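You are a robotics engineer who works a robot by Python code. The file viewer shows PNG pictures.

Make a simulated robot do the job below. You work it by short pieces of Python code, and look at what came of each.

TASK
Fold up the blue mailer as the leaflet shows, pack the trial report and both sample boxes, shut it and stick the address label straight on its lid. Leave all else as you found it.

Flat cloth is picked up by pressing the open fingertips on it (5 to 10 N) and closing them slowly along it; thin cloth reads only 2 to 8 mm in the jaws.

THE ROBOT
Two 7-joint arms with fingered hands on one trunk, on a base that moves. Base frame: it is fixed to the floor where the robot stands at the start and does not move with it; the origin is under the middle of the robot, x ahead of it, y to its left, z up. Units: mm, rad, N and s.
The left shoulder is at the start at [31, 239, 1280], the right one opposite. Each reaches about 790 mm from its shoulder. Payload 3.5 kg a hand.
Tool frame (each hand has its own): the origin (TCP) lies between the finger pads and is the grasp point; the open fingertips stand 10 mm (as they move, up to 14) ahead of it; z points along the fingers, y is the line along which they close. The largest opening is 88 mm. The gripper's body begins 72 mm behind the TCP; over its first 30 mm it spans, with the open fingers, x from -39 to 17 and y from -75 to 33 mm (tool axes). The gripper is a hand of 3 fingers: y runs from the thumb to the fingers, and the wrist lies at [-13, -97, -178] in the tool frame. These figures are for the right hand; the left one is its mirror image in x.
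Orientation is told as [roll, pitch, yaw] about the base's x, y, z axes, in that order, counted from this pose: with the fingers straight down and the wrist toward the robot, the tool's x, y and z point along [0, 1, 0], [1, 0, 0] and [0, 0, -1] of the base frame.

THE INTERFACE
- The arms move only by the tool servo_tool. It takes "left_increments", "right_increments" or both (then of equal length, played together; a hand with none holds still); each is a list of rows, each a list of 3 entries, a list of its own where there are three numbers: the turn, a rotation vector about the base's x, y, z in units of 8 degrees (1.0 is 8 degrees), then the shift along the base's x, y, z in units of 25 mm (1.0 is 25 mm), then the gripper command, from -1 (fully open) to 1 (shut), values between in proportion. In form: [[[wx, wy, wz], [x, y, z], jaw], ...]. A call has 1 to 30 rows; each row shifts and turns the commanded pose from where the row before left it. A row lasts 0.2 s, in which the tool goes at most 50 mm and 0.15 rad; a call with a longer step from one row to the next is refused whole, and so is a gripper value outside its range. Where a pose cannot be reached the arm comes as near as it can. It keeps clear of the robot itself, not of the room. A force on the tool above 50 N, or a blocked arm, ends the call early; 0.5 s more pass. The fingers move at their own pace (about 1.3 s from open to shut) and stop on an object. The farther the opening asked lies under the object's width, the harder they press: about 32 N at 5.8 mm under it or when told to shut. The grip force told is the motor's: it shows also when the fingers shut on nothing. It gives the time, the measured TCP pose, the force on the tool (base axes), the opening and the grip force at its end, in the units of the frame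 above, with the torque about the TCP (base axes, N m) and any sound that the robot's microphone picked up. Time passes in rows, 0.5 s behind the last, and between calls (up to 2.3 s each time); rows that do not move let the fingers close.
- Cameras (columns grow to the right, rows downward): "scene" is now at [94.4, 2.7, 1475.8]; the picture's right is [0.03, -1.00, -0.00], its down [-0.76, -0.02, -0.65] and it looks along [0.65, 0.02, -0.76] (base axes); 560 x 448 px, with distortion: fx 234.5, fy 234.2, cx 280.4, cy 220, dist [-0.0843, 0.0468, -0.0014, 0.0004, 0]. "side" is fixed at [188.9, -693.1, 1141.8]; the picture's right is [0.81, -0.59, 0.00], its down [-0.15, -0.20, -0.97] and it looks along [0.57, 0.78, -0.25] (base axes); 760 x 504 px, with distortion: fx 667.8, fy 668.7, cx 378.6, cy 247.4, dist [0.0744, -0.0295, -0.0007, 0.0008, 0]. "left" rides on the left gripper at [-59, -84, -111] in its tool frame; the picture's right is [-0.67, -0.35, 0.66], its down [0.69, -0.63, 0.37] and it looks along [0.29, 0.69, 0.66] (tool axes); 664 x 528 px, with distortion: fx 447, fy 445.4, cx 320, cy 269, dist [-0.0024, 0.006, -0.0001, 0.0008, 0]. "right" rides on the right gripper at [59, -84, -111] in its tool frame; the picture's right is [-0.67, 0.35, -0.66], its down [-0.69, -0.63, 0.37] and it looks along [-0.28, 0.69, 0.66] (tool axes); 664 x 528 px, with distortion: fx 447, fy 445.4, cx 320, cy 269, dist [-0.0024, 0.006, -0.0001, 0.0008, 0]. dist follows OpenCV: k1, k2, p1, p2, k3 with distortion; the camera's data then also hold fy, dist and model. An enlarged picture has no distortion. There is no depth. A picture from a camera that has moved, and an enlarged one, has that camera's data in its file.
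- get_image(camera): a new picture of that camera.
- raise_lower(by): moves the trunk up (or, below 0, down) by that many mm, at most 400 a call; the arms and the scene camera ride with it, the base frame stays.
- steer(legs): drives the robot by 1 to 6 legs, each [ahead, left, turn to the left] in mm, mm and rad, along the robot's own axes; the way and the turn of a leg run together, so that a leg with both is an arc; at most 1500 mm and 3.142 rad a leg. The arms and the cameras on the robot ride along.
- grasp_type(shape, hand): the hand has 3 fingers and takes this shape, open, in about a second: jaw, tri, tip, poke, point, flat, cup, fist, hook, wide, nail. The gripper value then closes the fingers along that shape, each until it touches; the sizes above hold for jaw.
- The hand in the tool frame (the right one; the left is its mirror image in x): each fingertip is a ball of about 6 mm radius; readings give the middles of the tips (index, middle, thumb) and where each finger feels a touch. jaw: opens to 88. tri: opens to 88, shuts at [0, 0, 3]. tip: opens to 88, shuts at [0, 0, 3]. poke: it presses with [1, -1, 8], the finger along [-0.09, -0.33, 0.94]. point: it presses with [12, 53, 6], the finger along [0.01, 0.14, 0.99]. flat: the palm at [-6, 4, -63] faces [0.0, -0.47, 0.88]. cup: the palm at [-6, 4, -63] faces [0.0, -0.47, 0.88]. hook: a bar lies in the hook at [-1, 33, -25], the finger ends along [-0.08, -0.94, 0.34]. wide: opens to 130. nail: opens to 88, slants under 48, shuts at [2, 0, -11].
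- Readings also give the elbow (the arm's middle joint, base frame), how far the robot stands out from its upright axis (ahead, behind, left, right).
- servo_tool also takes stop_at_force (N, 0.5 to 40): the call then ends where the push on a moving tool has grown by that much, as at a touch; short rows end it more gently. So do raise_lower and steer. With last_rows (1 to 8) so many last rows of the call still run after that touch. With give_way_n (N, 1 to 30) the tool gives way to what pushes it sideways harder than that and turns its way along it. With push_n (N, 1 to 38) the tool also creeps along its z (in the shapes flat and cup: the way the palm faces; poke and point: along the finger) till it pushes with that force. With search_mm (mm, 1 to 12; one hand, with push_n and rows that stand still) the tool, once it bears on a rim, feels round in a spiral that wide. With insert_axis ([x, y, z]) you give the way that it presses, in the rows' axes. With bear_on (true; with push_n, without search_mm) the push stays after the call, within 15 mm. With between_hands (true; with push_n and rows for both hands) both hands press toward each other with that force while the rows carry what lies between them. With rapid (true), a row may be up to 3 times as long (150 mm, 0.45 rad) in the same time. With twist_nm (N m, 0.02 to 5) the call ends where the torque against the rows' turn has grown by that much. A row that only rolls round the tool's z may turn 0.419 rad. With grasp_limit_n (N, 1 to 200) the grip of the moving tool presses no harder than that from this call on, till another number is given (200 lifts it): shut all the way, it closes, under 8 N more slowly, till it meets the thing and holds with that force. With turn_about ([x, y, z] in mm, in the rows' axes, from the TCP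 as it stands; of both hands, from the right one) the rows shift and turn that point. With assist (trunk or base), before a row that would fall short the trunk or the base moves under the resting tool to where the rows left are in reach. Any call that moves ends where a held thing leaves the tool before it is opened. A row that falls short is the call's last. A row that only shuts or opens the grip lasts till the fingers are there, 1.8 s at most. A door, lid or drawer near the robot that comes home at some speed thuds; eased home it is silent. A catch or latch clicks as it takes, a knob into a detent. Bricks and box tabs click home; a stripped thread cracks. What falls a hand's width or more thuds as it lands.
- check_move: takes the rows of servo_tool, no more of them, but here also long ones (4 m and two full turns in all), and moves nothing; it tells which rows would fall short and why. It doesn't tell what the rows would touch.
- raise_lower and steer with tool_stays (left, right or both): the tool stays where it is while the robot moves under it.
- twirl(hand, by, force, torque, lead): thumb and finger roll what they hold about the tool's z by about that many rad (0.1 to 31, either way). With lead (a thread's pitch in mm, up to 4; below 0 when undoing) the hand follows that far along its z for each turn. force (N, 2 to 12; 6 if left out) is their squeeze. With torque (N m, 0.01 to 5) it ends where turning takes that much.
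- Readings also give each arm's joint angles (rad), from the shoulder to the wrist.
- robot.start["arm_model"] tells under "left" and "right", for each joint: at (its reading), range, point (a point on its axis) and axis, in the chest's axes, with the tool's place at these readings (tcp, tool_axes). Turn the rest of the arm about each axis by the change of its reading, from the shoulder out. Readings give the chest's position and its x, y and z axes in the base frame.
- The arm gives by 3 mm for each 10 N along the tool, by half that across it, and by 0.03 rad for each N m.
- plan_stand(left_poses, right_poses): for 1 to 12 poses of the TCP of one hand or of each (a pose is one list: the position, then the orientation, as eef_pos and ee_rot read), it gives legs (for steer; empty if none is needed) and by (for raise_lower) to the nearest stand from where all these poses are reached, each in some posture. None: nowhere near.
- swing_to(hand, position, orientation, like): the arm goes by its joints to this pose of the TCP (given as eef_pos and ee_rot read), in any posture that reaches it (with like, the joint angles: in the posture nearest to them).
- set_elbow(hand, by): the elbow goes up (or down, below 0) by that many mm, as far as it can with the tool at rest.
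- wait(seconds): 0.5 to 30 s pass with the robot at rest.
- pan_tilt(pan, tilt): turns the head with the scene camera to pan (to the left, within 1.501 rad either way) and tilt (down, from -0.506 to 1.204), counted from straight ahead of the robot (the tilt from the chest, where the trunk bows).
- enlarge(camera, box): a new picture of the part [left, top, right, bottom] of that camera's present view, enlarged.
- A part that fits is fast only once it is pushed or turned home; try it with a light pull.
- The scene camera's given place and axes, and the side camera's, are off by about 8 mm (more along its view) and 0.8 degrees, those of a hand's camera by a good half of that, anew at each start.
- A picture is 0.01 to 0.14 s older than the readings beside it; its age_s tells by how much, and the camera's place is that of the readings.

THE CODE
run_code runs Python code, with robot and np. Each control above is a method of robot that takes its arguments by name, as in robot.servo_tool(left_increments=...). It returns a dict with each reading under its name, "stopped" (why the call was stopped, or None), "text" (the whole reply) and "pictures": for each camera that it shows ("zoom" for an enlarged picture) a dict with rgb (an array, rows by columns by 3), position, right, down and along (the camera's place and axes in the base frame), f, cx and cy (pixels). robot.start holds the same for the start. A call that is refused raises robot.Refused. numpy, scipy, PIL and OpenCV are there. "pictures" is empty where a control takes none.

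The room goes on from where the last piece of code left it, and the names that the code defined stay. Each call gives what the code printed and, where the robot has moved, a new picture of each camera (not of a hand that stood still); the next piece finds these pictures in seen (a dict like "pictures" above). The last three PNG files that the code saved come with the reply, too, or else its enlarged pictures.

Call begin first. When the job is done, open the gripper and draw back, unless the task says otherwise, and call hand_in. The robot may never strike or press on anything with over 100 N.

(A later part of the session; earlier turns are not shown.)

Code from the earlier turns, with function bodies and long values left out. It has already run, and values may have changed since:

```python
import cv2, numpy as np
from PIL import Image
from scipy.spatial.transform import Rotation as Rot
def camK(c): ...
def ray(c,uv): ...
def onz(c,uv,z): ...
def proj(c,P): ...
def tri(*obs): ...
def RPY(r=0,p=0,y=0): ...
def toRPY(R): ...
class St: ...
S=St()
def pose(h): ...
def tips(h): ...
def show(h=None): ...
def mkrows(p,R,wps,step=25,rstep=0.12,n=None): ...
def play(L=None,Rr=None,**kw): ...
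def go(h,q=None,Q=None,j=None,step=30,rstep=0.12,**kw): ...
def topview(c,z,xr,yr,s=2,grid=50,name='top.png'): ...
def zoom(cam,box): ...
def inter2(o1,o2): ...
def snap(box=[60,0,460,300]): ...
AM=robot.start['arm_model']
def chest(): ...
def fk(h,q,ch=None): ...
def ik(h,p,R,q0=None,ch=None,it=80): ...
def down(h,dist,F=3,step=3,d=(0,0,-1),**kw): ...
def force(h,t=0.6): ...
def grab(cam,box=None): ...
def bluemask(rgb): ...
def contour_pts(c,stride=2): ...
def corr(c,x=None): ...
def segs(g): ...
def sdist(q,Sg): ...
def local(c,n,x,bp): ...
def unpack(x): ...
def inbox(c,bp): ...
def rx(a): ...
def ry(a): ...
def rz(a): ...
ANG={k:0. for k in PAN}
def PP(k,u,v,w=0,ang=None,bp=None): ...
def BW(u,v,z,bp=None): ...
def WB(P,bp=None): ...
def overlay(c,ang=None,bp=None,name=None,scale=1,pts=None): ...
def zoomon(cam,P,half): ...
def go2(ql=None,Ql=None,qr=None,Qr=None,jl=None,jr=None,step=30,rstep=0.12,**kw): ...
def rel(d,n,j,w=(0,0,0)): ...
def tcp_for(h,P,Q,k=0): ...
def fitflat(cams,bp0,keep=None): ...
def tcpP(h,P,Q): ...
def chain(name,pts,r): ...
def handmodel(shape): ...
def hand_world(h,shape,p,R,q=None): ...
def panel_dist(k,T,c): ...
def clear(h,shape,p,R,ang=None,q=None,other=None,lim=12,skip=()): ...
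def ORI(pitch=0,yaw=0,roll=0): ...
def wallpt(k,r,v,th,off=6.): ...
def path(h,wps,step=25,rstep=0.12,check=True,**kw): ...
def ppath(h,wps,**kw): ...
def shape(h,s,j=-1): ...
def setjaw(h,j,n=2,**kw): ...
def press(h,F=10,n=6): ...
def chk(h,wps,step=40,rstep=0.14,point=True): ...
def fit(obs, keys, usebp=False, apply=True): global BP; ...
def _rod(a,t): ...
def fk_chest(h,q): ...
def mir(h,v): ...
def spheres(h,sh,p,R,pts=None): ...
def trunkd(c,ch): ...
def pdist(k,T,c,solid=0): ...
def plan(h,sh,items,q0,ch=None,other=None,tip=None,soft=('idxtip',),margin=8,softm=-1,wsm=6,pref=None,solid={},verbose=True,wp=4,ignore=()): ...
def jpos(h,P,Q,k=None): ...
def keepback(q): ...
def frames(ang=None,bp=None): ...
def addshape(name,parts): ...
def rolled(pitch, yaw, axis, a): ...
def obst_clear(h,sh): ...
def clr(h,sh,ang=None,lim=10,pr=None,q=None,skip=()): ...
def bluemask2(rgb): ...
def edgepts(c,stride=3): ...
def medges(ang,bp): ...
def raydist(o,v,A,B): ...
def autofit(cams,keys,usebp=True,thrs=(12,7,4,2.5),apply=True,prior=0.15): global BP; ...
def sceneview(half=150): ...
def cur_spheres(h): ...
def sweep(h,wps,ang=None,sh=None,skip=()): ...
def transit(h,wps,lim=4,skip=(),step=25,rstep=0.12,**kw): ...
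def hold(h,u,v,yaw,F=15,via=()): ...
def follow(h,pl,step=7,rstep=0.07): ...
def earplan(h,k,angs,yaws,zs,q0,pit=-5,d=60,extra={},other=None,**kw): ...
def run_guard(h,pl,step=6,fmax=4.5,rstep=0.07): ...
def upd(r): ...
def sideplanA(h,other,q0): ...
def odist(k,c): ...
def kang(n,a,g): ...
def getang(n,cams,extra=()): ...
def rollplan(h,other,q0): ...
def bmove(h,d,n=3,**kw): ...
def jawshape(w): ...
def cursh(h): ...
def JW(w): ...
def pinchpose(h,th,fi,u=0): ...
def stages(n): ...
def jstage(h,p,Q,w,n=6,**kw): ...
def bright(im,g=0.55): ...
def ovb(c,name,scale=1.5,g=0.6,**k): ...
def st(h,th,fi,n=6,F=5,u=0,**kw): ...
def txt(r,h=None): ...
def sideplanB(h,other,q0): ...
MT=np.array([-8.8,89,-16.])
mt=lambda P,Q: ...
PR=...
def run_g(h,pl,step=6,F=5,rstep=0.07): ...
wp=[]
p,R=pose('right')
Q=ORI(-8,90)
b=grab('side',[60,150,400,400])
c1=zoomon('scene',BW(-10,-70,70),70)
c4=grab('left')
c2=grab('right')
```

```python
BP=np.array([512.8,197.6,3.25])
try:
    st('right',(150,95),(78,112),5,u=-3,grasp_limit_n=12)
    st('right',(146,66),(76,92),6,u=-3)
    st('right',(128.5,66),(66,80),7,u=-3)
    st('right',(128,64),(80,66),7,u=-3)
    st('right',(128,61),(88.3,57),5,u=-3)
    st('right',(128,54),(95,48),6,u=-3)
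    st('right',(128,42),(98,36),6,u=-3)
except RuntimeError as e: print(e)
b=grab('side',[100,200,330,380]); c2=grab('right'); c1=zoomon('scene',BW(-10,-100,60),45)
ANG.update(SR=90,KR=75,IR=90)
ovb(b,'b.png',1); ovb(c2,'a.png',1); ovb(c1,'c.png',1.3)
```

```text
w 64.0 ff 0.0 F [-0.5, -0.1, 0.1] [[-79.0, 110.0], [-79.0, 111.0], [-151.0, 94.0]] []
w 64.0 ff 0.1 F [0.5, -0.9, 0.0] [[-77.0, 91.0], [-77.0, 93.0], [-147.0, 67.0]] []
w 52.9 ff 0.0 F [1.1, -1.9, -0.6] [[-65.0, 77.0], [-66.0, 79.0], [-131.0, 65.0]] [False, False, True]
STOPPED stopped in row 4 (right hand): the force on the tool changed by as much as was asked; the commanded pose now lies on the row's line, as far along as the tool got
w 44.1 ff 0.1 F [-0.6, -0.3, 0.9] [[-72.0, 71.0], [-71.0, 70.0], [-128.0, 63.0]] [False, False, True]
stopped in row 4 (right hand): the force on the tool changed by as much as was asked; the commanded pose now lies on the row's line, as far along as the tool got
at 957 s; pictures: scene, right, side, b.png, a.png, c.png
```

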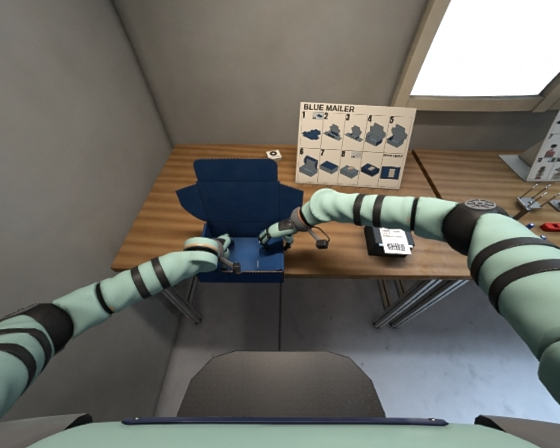

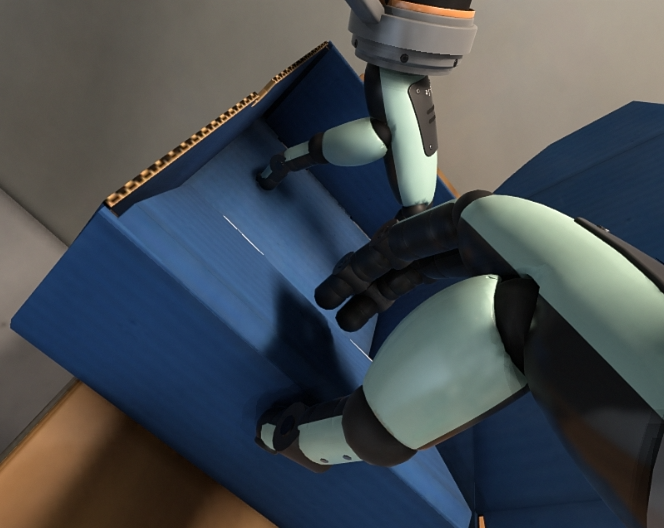

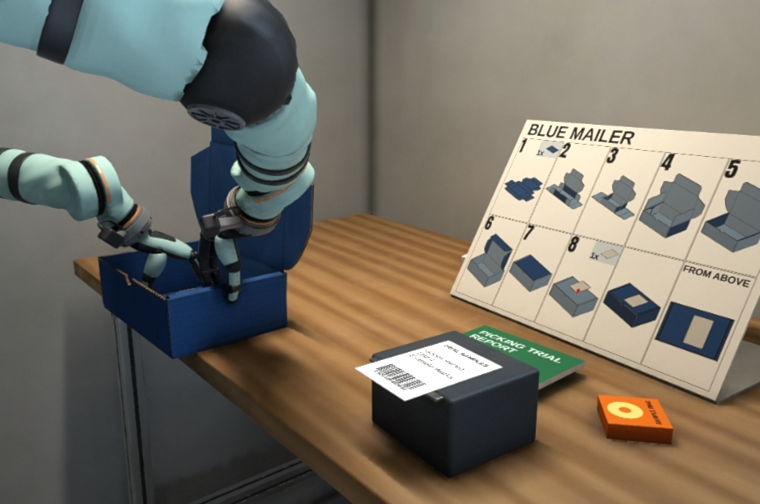

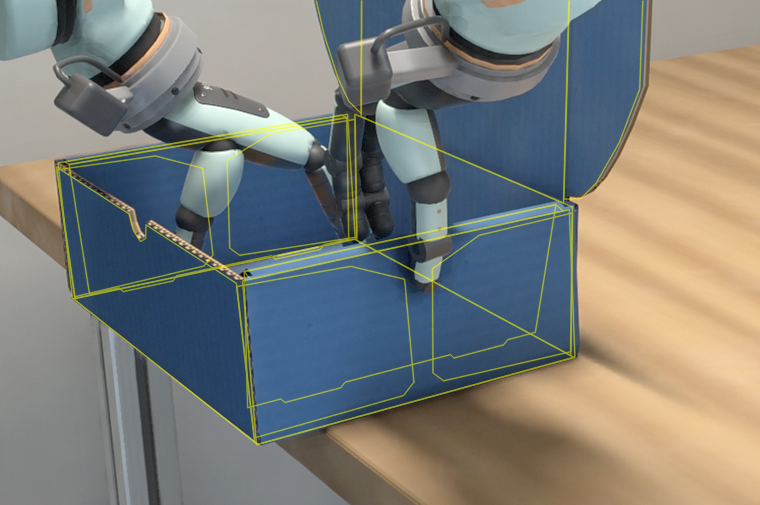

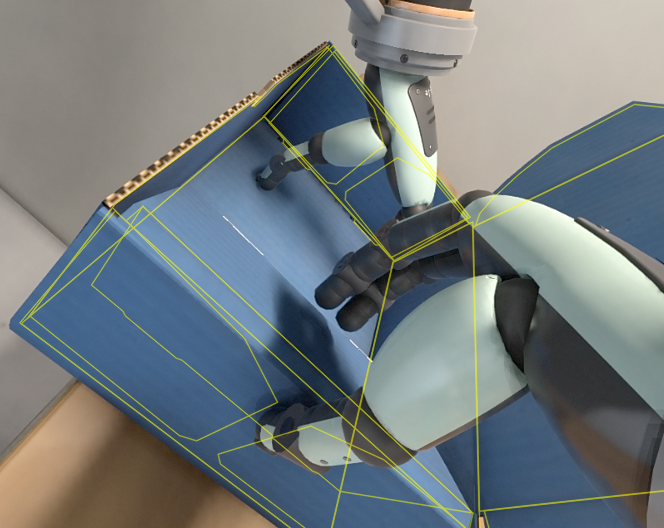

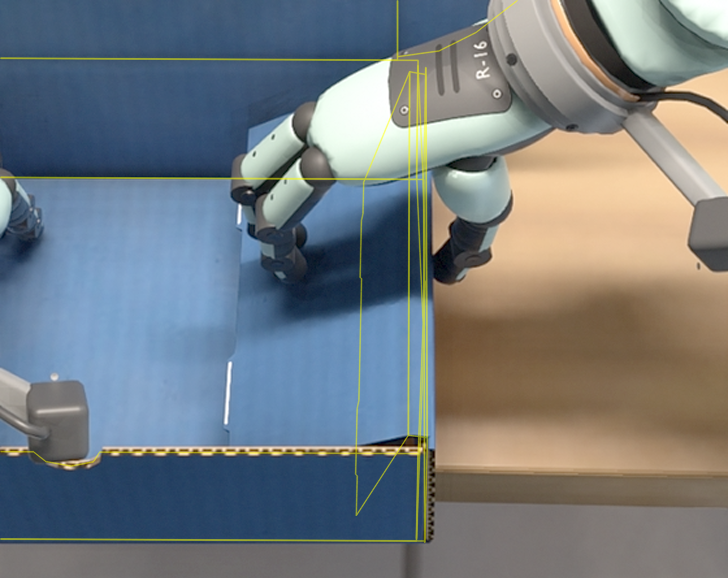

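```python
BP=np.array([512.8,196.3,3.25]); S.jaw['right']=JW(44)
try:
    st('right',(129.5,64),(80,66),7,u=-3,F=7)
    st('right',(129,61),(88.3,57),5,u=-3,F=7)
    st('right',(128.5,54),(95,48),6,u=-3,F=7)
    st('right',(128.5,42),(97,36),6,u=-3,F=7)
except RuntimeError as e: print(e)
b=grab('side',[100,200,330,380]); c2=grab('right'); c1=zoomon('scene',BW(-10,-100,60),45)
ovb(b,'b.png',1); ovb(c2,'a.png',1); ovb(c1,'c.png',1.3)
```

```text
w 36.7 ff 0.1 F [-0.3, -1.1, -0.1] [[-80.0, 63.0], [-78.0, 62.0], [-130.0, 62.0]] [False, False, True]
w 22.6 ff 1.1 F [-0.1, -0.8, 2.1] [[-95.0, 57.0], [-95.0, 56.0], [-129.0, 62.0]] [True, False, True]
w 19.1 ff 0.3 F [0.6, -0.4, 1.1] [[-94.0, 49.0], [-95.0, 49.0], [-127.0, 55.0]] [True, True, True]
w 20.0 ff 0.3 F [-1.2, 4.7, 5.1] [[-96.0, 33.0], [-94.0, 35.0], [-128.0, 41.0]] [True, True, True]
at 968 s; pictures: scene, right, side, b.png, a.png, c.png
```

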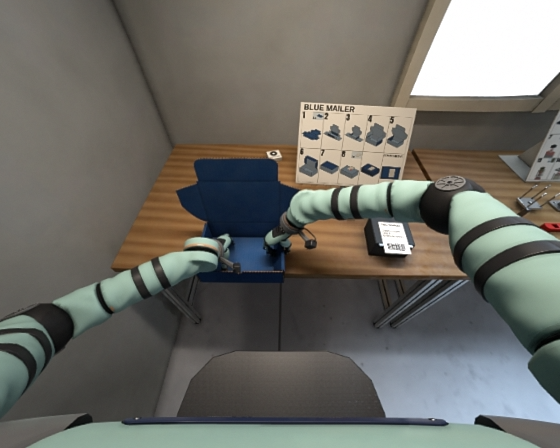

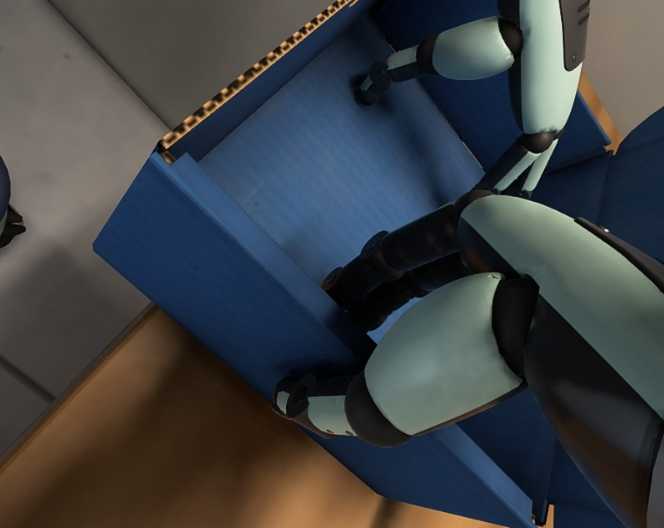

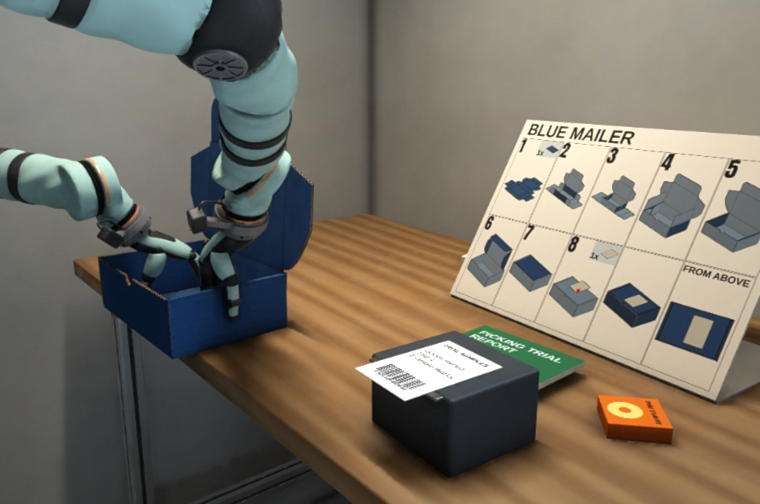

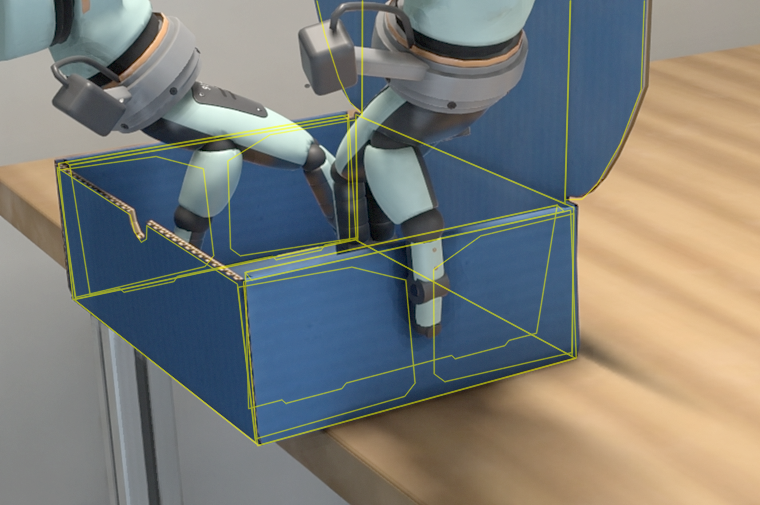

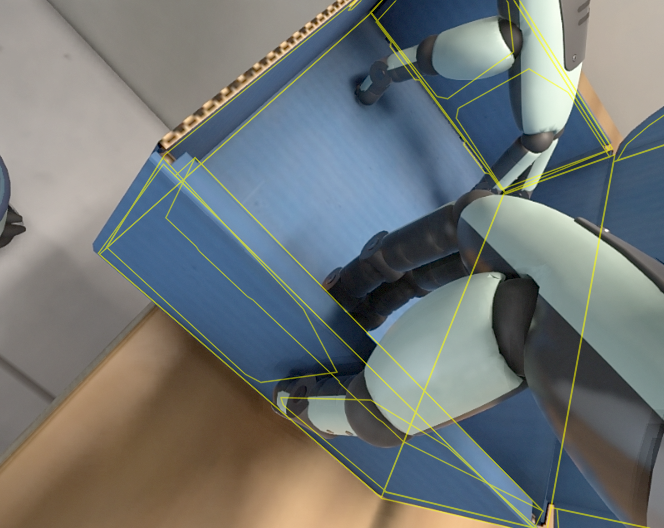

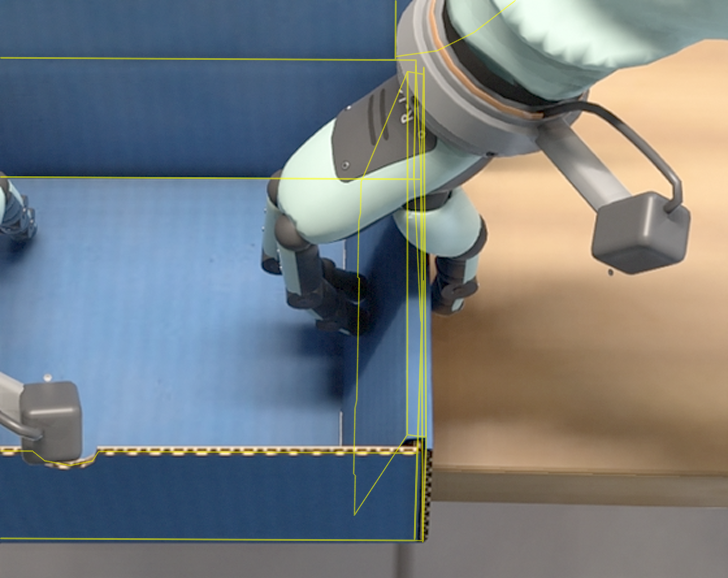

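```python
d=rz(BP[2])@np.array([0,-3.5,3.])
r=play(None,rel(d*0.5,2,JW(15))+rel(d*0.5,2,JW(10))+rel([0,0,0],4,JW(4)),grasp_limit_n=15,stop_at_force=12); txt(r,'right'); print(np.round(WB(tips('right')),1))
c2=grab('right'); c1=zoomon('scene',BW(-10,-100,60),45)
ovb(c2,'a.png',1); Image.fromarray(bright(c1['rgb'])).resize((840,672)).save('c.png')
```

```text
['clock: 972.1', 'right_eef_pos: [517.5, 81.6, 842.8]', 'right_ee_rot: [0.0, 0.178, 1.633]', 'right_force: [1.1, 7.6, 0.0]', 'right_mean force: [0.39, 7.81, -0.14]', 'right_moment: [0.19, 0.03, 0.03]', 'right_grip_width: 20.0', 'right_finger_force: 15.0', 'right_fingertips: [[4.4, 16.0, 3.6], [-8.6, 17.5, 2.5], [0.1, -14.1, 1.7]]', 'right_touch: [[4.9, 12.6, 5.1], [-9.4, 15.1, 7.9], [-0.8, -10.2, 1.0]]', 'stops so far: 2, the hardest at 51 N']
[[  -6.3  -99.7   36.4]
 [   6.7  -98.    37.2]
 [  -1.8 -129.    43.6]]
at 973 s; pictures: scene, right, side, a.png, c.png
```

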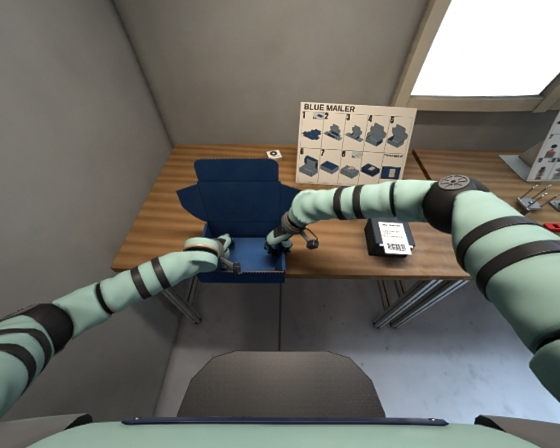

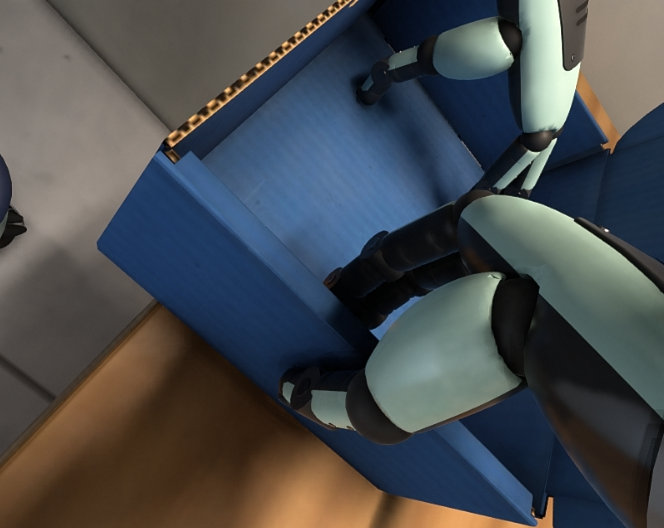

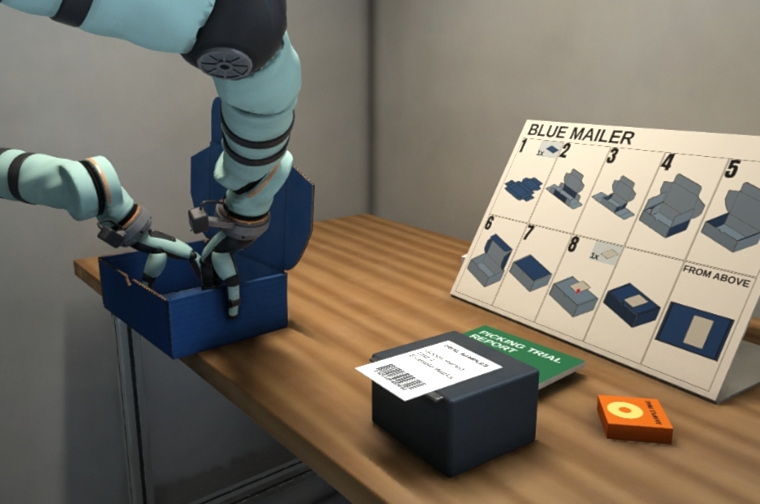

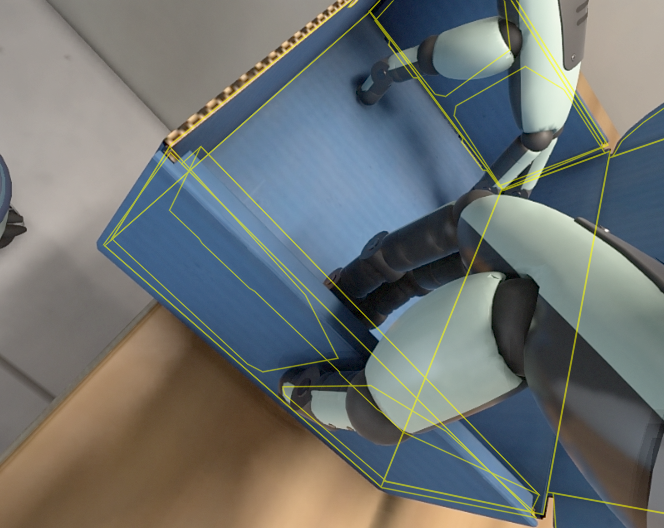

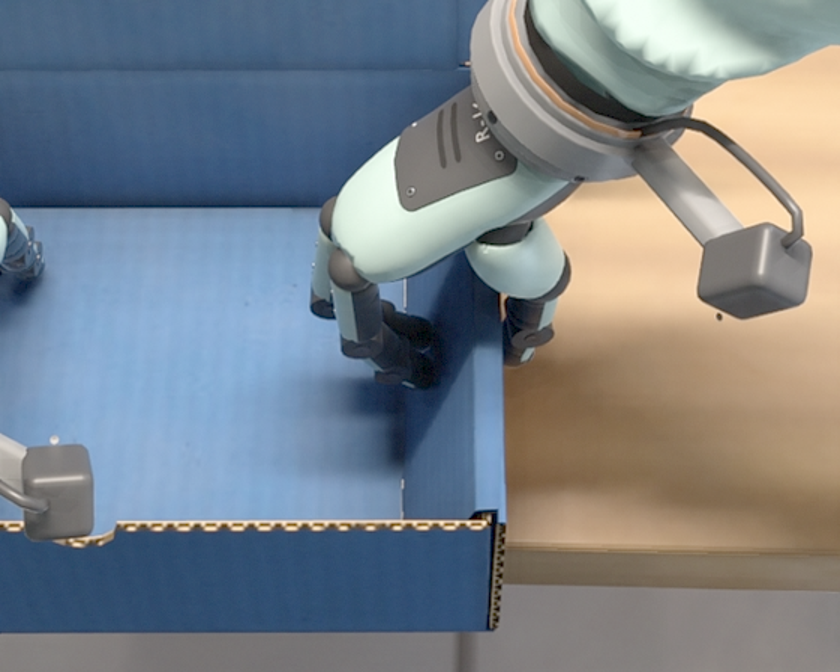

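```python
p,R=pose('right'); w=Rot.from_matrix(ORI(-2,90)@R.T).as_rotvec()
r=play(None,rel(rz(BP[2])@np.array([0,0.5,0.]),6,JW(2),w)+rel([0,0,0],2,JW(2)),grasp_limit_n=26,stop_at_force=14); txt(r,'right'); print(np.round(WB(tips('right')),1))
c2=grab('right'); c1=zoomon('scene',BW(-10,-100,60),45)
ovb(c2,'a.png',1); Image.fromarray(bright(c1['rgb'])).resize((840,672)).save('c.png')
```

```text
!! heard: click, click
['clock: 976.4', 'right_eef_pos: [518.1, 78.0, 842.4]', 'right_ee_rot: [0.002, -0.022, 1.622]', 'right_force: [-1.8, -2.4, 1.0]', 'right_mean force: [-1.12, -1.26, 0.45]', 'right_moment: [-0.01, 0.03, 0.02]', 'right_grip_width: 7.7', 'right_finger_force: 25.4', 'right_fingertips: [[5.0, 6.8, 2.3], [-9.5, 8.3, 2.2], [-0.9, -8.4, 0.5]]', 'right_touch: [[5.1, 4.9, 1.9], [-9.4, 5.4, 1.6], [-0.8, -5.6, 1.2]]', 'heard: click, click', 'stops so far: 2, the hardest at 51 N']
[[  -6.4 -111.5   40.3]
 [   8.1 -110.1   40.4]
 [  -0.6 -126.8   41.7]]
at 977 s; pictures: scene, right, side, a.png, c.png
```

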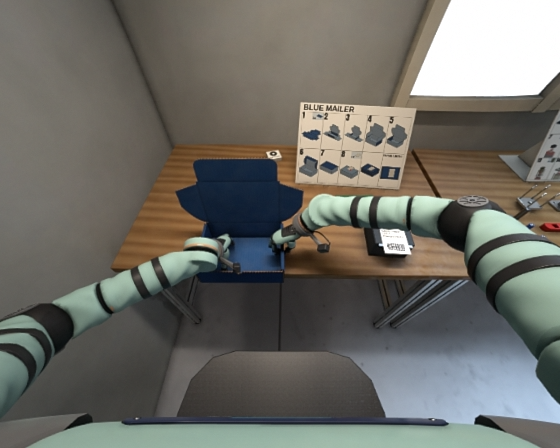

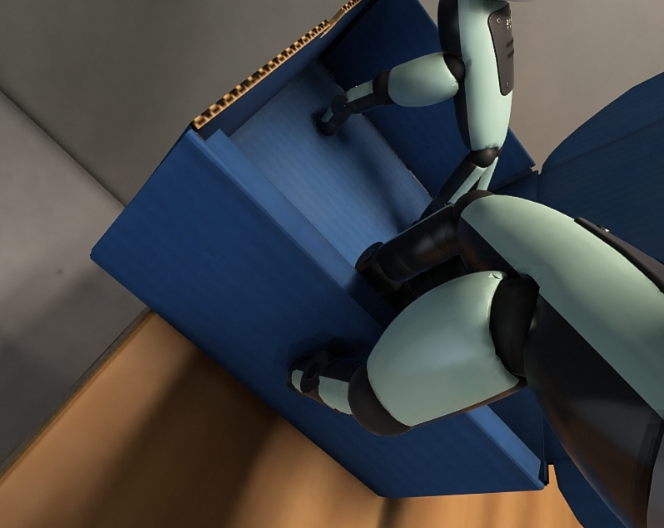

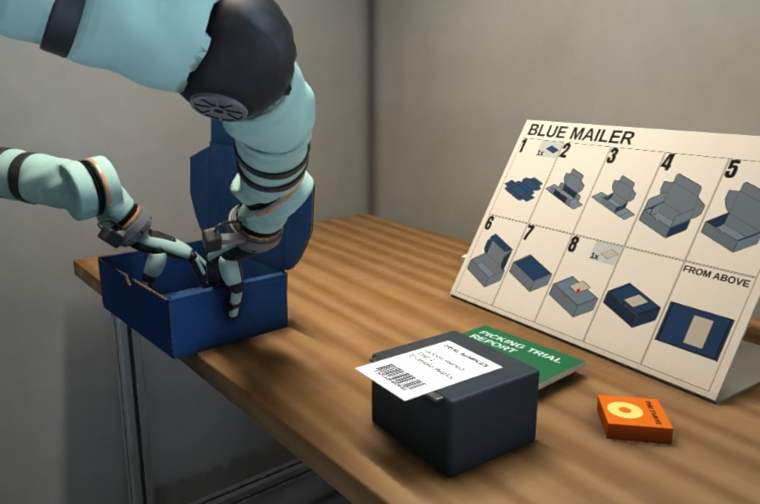

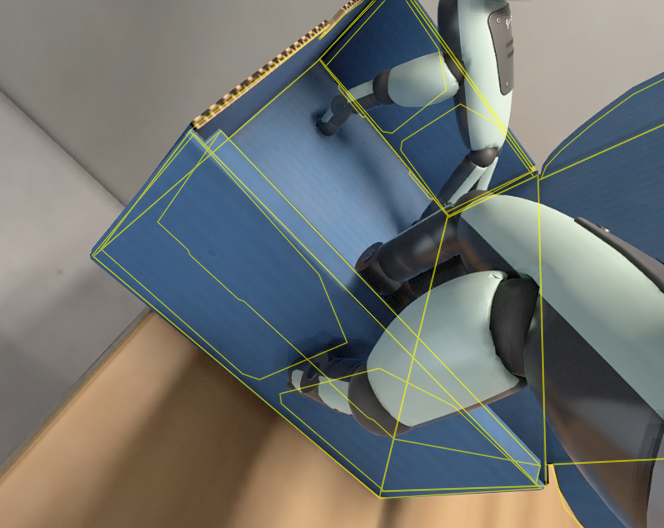

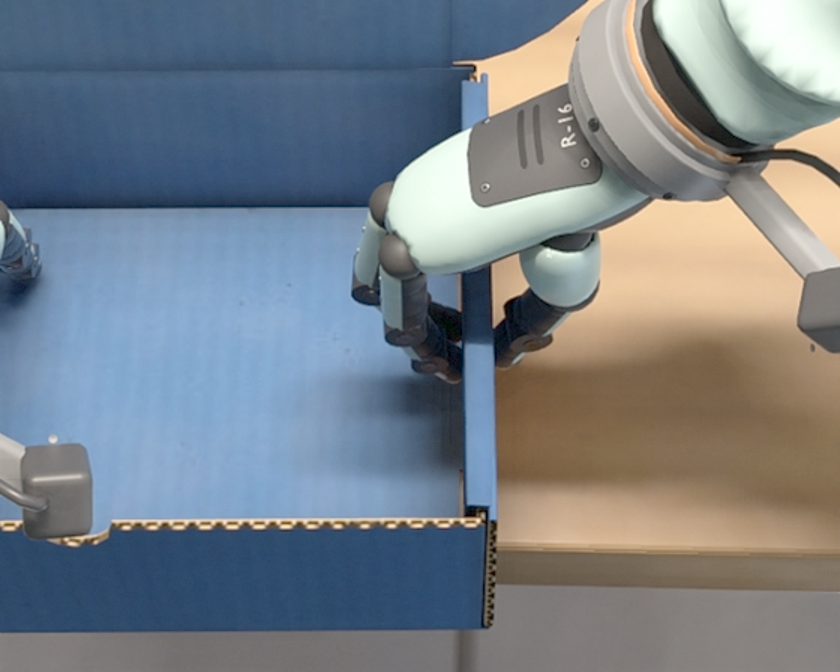

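```python
r=play(None,rel([0,0,0],3,JW(34)),grasp_limit_n=200)
r=path('right',[(BW(-3,-118,125),ORI(-2,90))],step=12,stop_at_force=5)
r=bmove('left',[0,0,14],3)
setjaw('left',0.3,2)
path('left',[(BW(-10,45,130),ORI(0,-4))],step=20)
ANG.update(SR=90,KR=90,IR=90,eFR=90,eBR=90,SL=90)
b=grab('side',[60,80,420,420]); c1=sceneview(); c4=grab('left'); c2=grab('right')
autofit([b,c1,c2,c4],['F','B','lid','T','DL','DR'],usebp=True)
ovb(b,'b.png',1); ovb(c1,'a.png',2); ovb(c2,'c.png',1)
for h in ('left','right'):
    P,Q,pts,_=fk(h,S.last[h+'_joint angles']); print(h,np.round(pts),np.linalg.norm(pts[3]-pts[1]),np.linalg.norm(pts[5]-pts[3]),np.linalg.norm(P-pts[5]), AM[h]['range'])
print(S.last['text'][-400:])
```

```text
!! heard: click, click
autofit {'F': (88.5, 0.2), 'B': (87.2, 0.4), 'lid': (-1.3, 0.7), 'T': (-0.1, 1.0), 'DL': (0.8, 0.7), 'DR': (1.6, 0.6)} [512.73 196.39   3.1 ] [(354, 402), (260, 326), (429, 557), (189, 309)] rms 0.73
left [[  77.  231. 1247.]
 [  85.  297. 1250.]
 [ 125.  360. 1198.]
 [ 240.  488. 1074.]
 [ 307.  419. 1075.]
 [ 402.  254. 1112.]
 [ 435.  254. 1068.]] 302.5089894480746 287.2556576576433 202.86927196900945 [[-1.15192, 2.96706], [-0.40143, 2.56563], [-2.56563, 2.56563], [0.03491, 2.51327], [-2.86234, 2.86234], [-2.86234, 2.86234], [-3.00197, 3.00197]]
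right [[  96. -115. 1247.]
 [ 120. -176. 1262.]
 [ 204. -209. 1251.]
 [ 407. -258. 1215.]
 [ 465. -191. 1176.]
 [ 530.  -25. 1100.]
 [ 529.   10. 1058.]] 302.508133469683 287.36106935214997 202.8919374132075 [[-1.15192, 2.96706], [-0.40143, 2.56563], [-2.56563, 2.56563], [0.03491, 2.51327], [-2.86234, 2.86234], [-2.86234, 2.86234], [-3.00197, 3.00197]]
7.9, 1212.1]
left joints allow a turn about the tool's z of: [5.236, -1.222]
trunk travel left (down, up): [-323.0, 131.0]
robot x, y, heading: [59.8, 59.5, 0.056]
stands out: [524.0, 255.0, 494.0, 406.0]
chest position: [49.4, 56.0, 1248.1]
chest axes: [[0.9972, 0.0555, -0.0501], [-0.0556, 0.9985, -0.0003], [0.05, 0.0031, 0.9987]]
head pan, tilt: [0.002, 0.85]
stops so far: 2, the hardest at 51 N
at 990 s; pictures: scene, right, left, side, b.png, a.png, c.png
```

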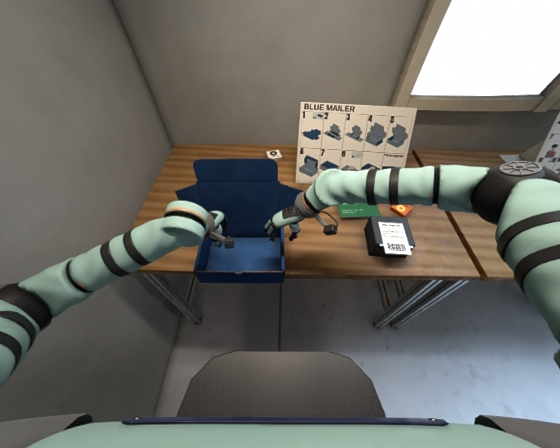

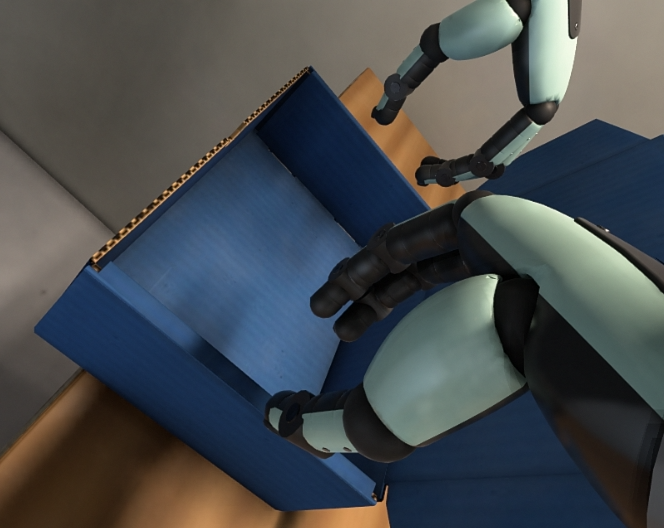

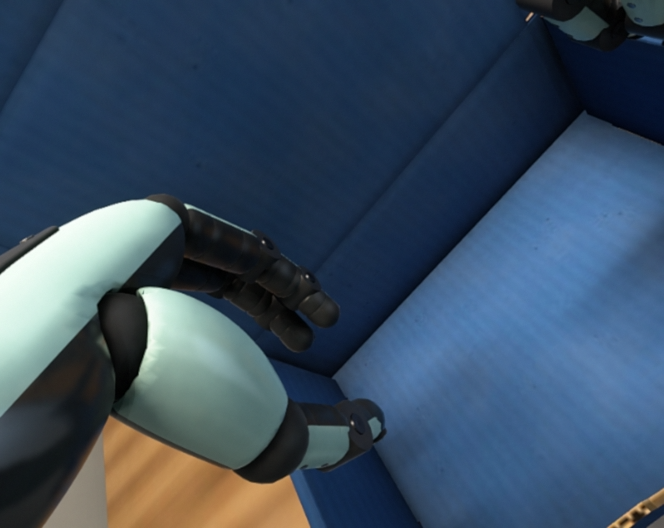

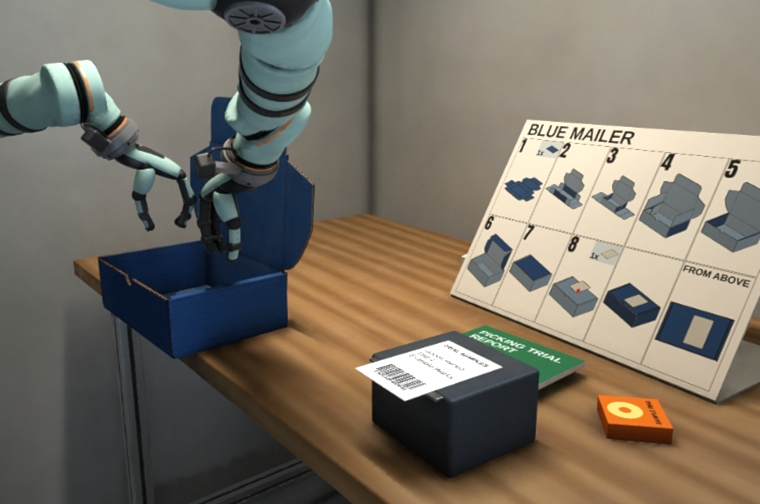

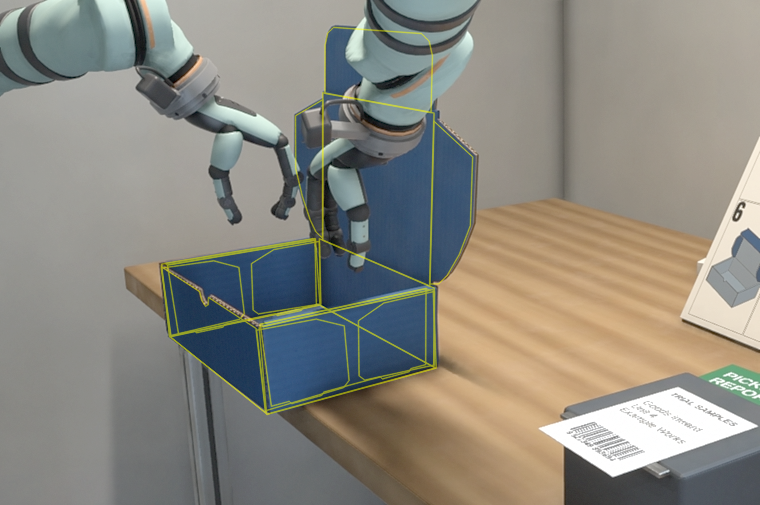

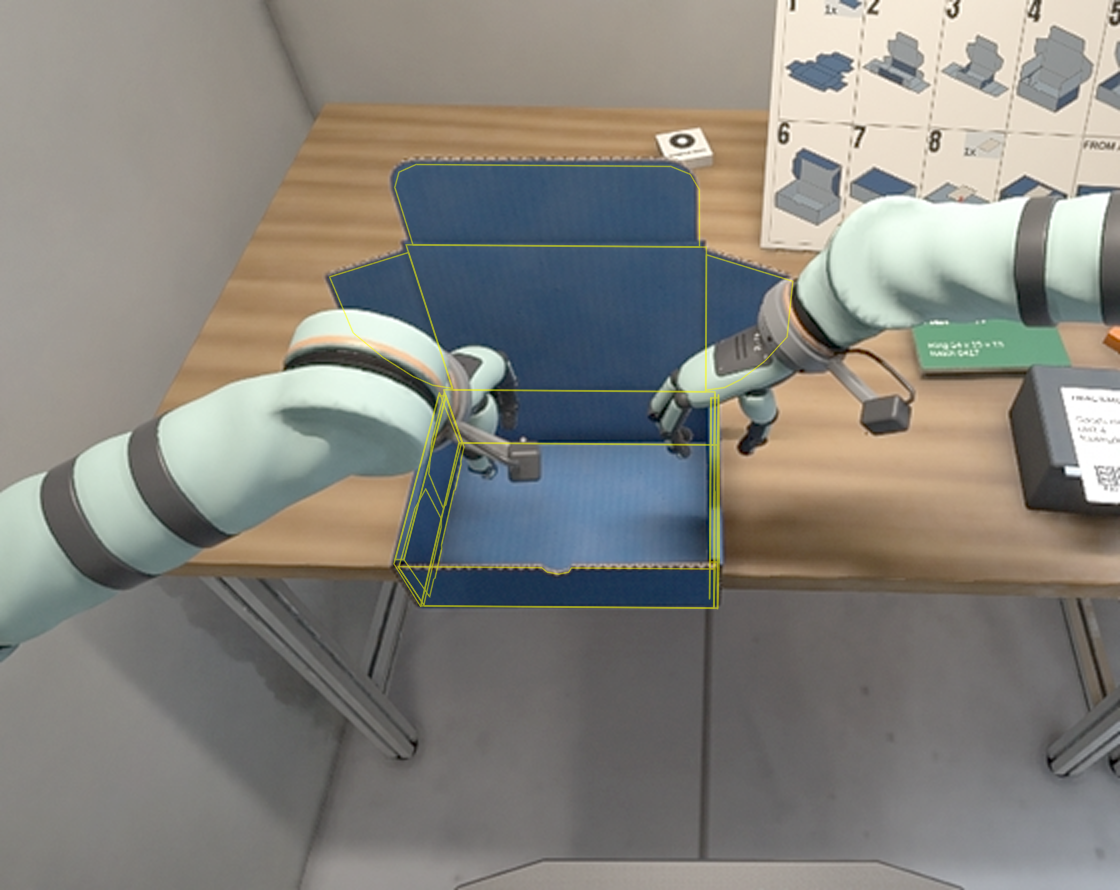

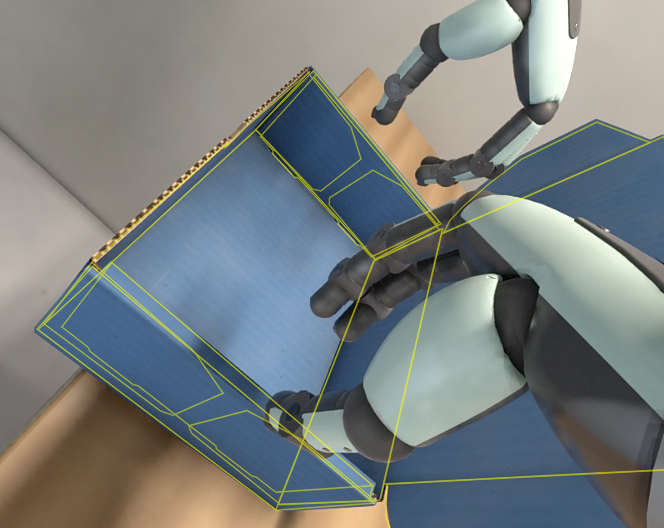

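```python
transit('right',[(BW(-10,-190,170),ORI(-2,70))])
transit('left',[(BW(-15,20,130),ORI(0,-50))])
a=zoomon('left',BW(0,-112,30),170); ovb(a,'a.png',1.3,0.5)
Image.fromarray(bright(a['rgb'],0.45)).resize((996,792)).save('b.png')
c=zoomon('scene',BW(0,0,30),80); Image.fromarray(bright(c['rgb'],0.6)).resize((1120,896)).save('c.png')
```

```text
min clearance [('KR', (44, 'midtip', 0, 0.12)), ('IR', (44, 'midtip', 0, 0.12))]
min clearance [('lid', (60, 'mid', 0, 0.08)), ('F', (66, 'thumbtip', 0, 0.42))]
at 993 s; pictures: scene, right, left, side, a.png, b.png, c.png
```

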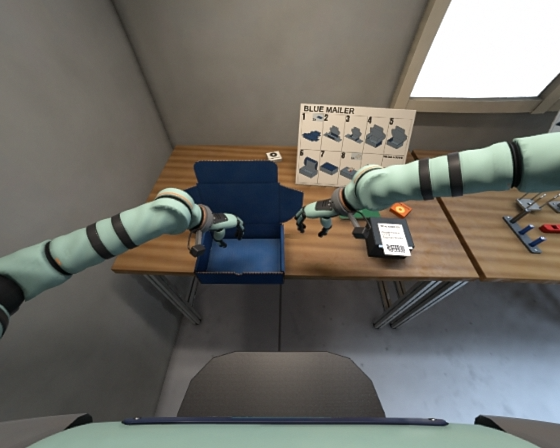

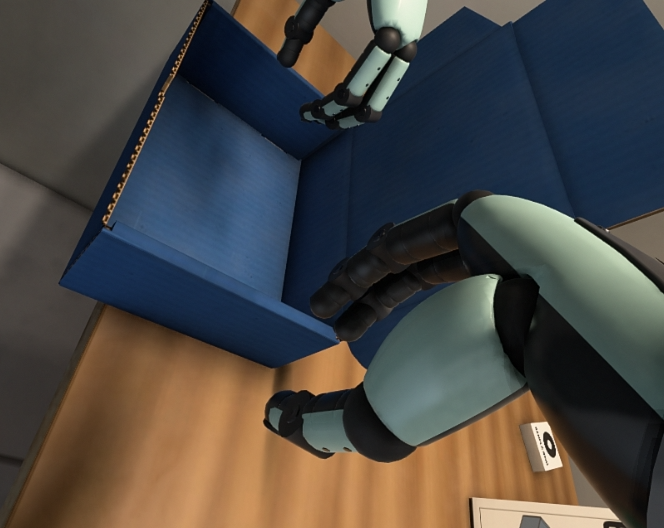

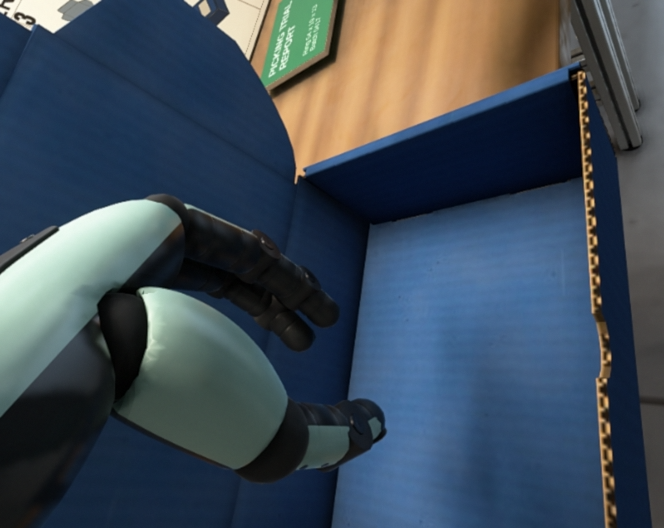

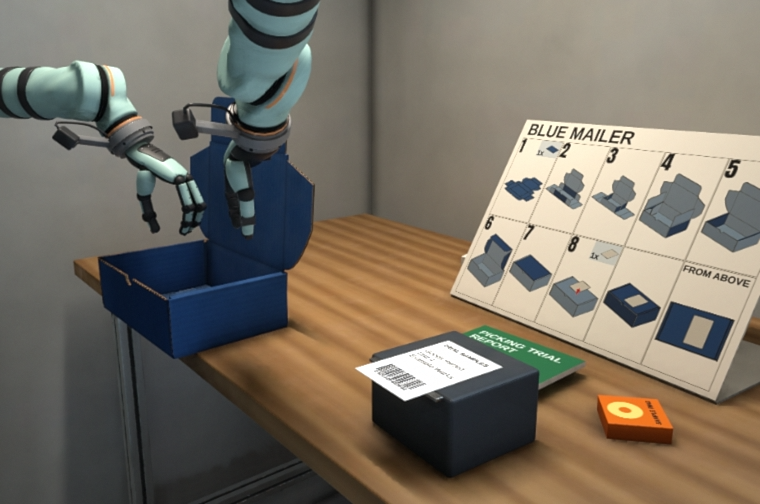

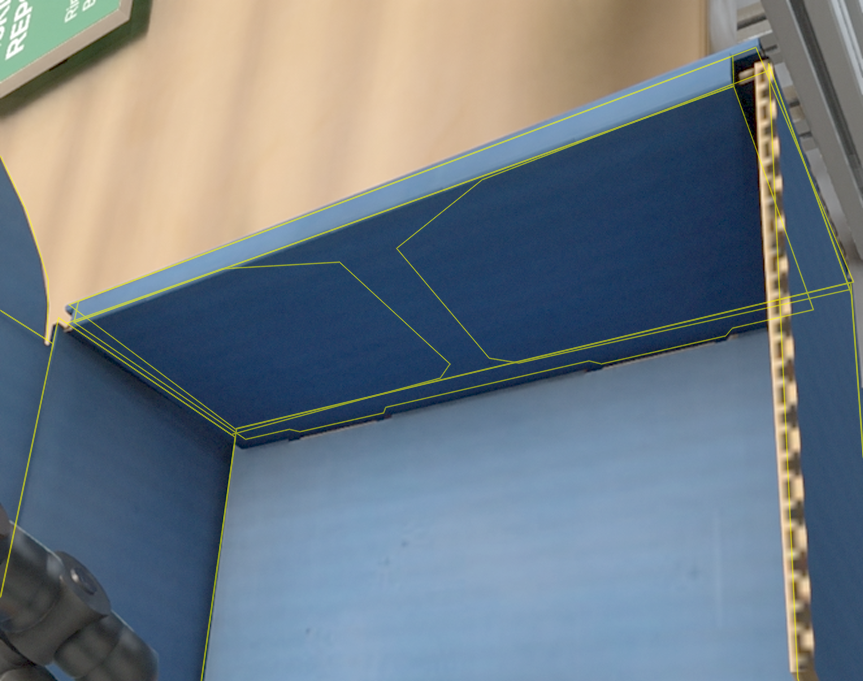

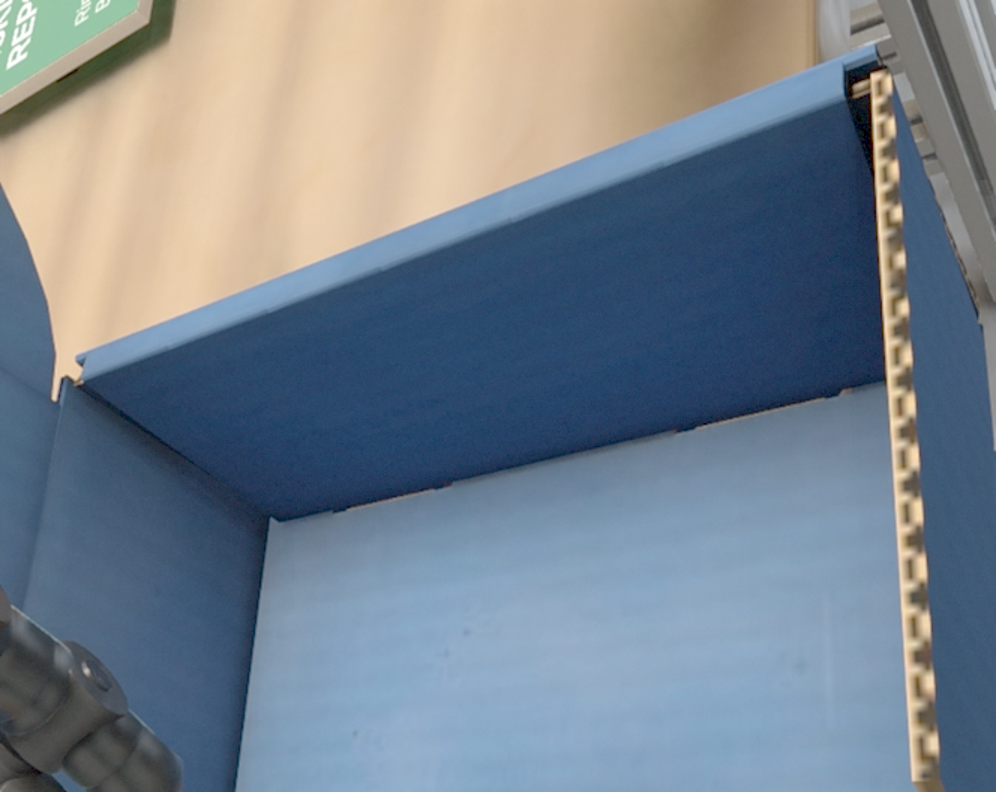

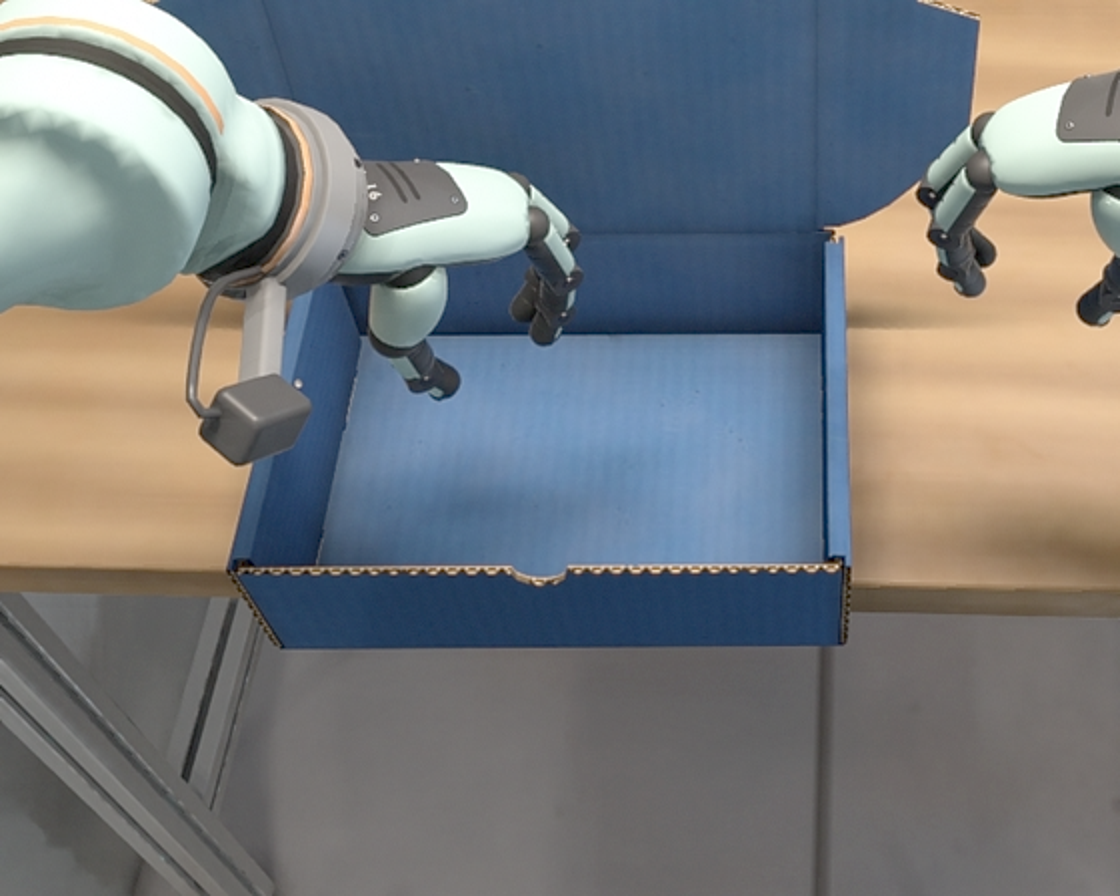

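```python
def slide_box(h,newBP,u=0,z=52,step=8):
    global BP
    s=1 if h=='left' else -1; Q=ORI(0,-90*s)
    setjaw(h,JW(36),1)
    transit(h,[(BW(u,s*116.7,125),Q)]); r=path(h,[(BW(u,s*116.7,z),Q)],step=10,stop_at_force=4)
    if r.get('stopped'): raise RuntimeError('blocked')
    r=setjaw(h,JW(2),5,grasp_limit_n=15); print('grip',r[h+'_grip_width'],r[h+'_force'])
    p,R=pose(h); b=WB(p); Rr=rz(newBP[2]-BP[2]); n=np.array(newBP,float)
    r=path(h,[(BW(*b,bp=n),Rr@R)],step=step,rstep=0.03,stop_at_force=10); print(r[h+'_force'])
    BP=n; setjaw(h,JW(36),3,grasp_limit_n=200); p,R=pose(h); path(h,[(p+[0,0,75],R)],step=15)
transit('left',[(BW(-70,150,170),ORI(0,-30))])
slide_box('right',(552,190,2.5))
transit('right',[(np.array([560,-100,1010.]),ORI(0,30))])
b=grab('side',[60,80,420,420]); c1=sceneview(); c4=grab('left'); c2=grab('right')
autofit([b,c1,c2,c4],['F','B','lid'],usebp=True)
ovb(b,'b.png',1); ovb(c1,'a.png',2)
```

```text
min clearance [('wall', (12, 'upper', 0, 1.0)), ('KL', (65, 'thumbtip', 0, 0.46))]
min clearance [('KR', (43, 'idxtip', 0, 1.0)), ('IR', (43, 'idxtip', 0, 1.0))]
grip 9.6 [0.1, 0.0, 0.3]
[0.1, -0.3, 0.4]
min clearance [('KR', (47, 'midtip', 0, 0.06)), ('IR', (47, 'midtip', 0, 0.06))]
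autofit {'F': (87.8, 0.2), 'B': (86.2, 0.3), 'lid': (-0.3, 0.5)} [545.97 191.16   6.92] [(420, 475), (324, 376), (258, 294), (588, 615)] rms 0.91
at 1010 s; pictures: scene, right, left, side, b.png, a.png
```

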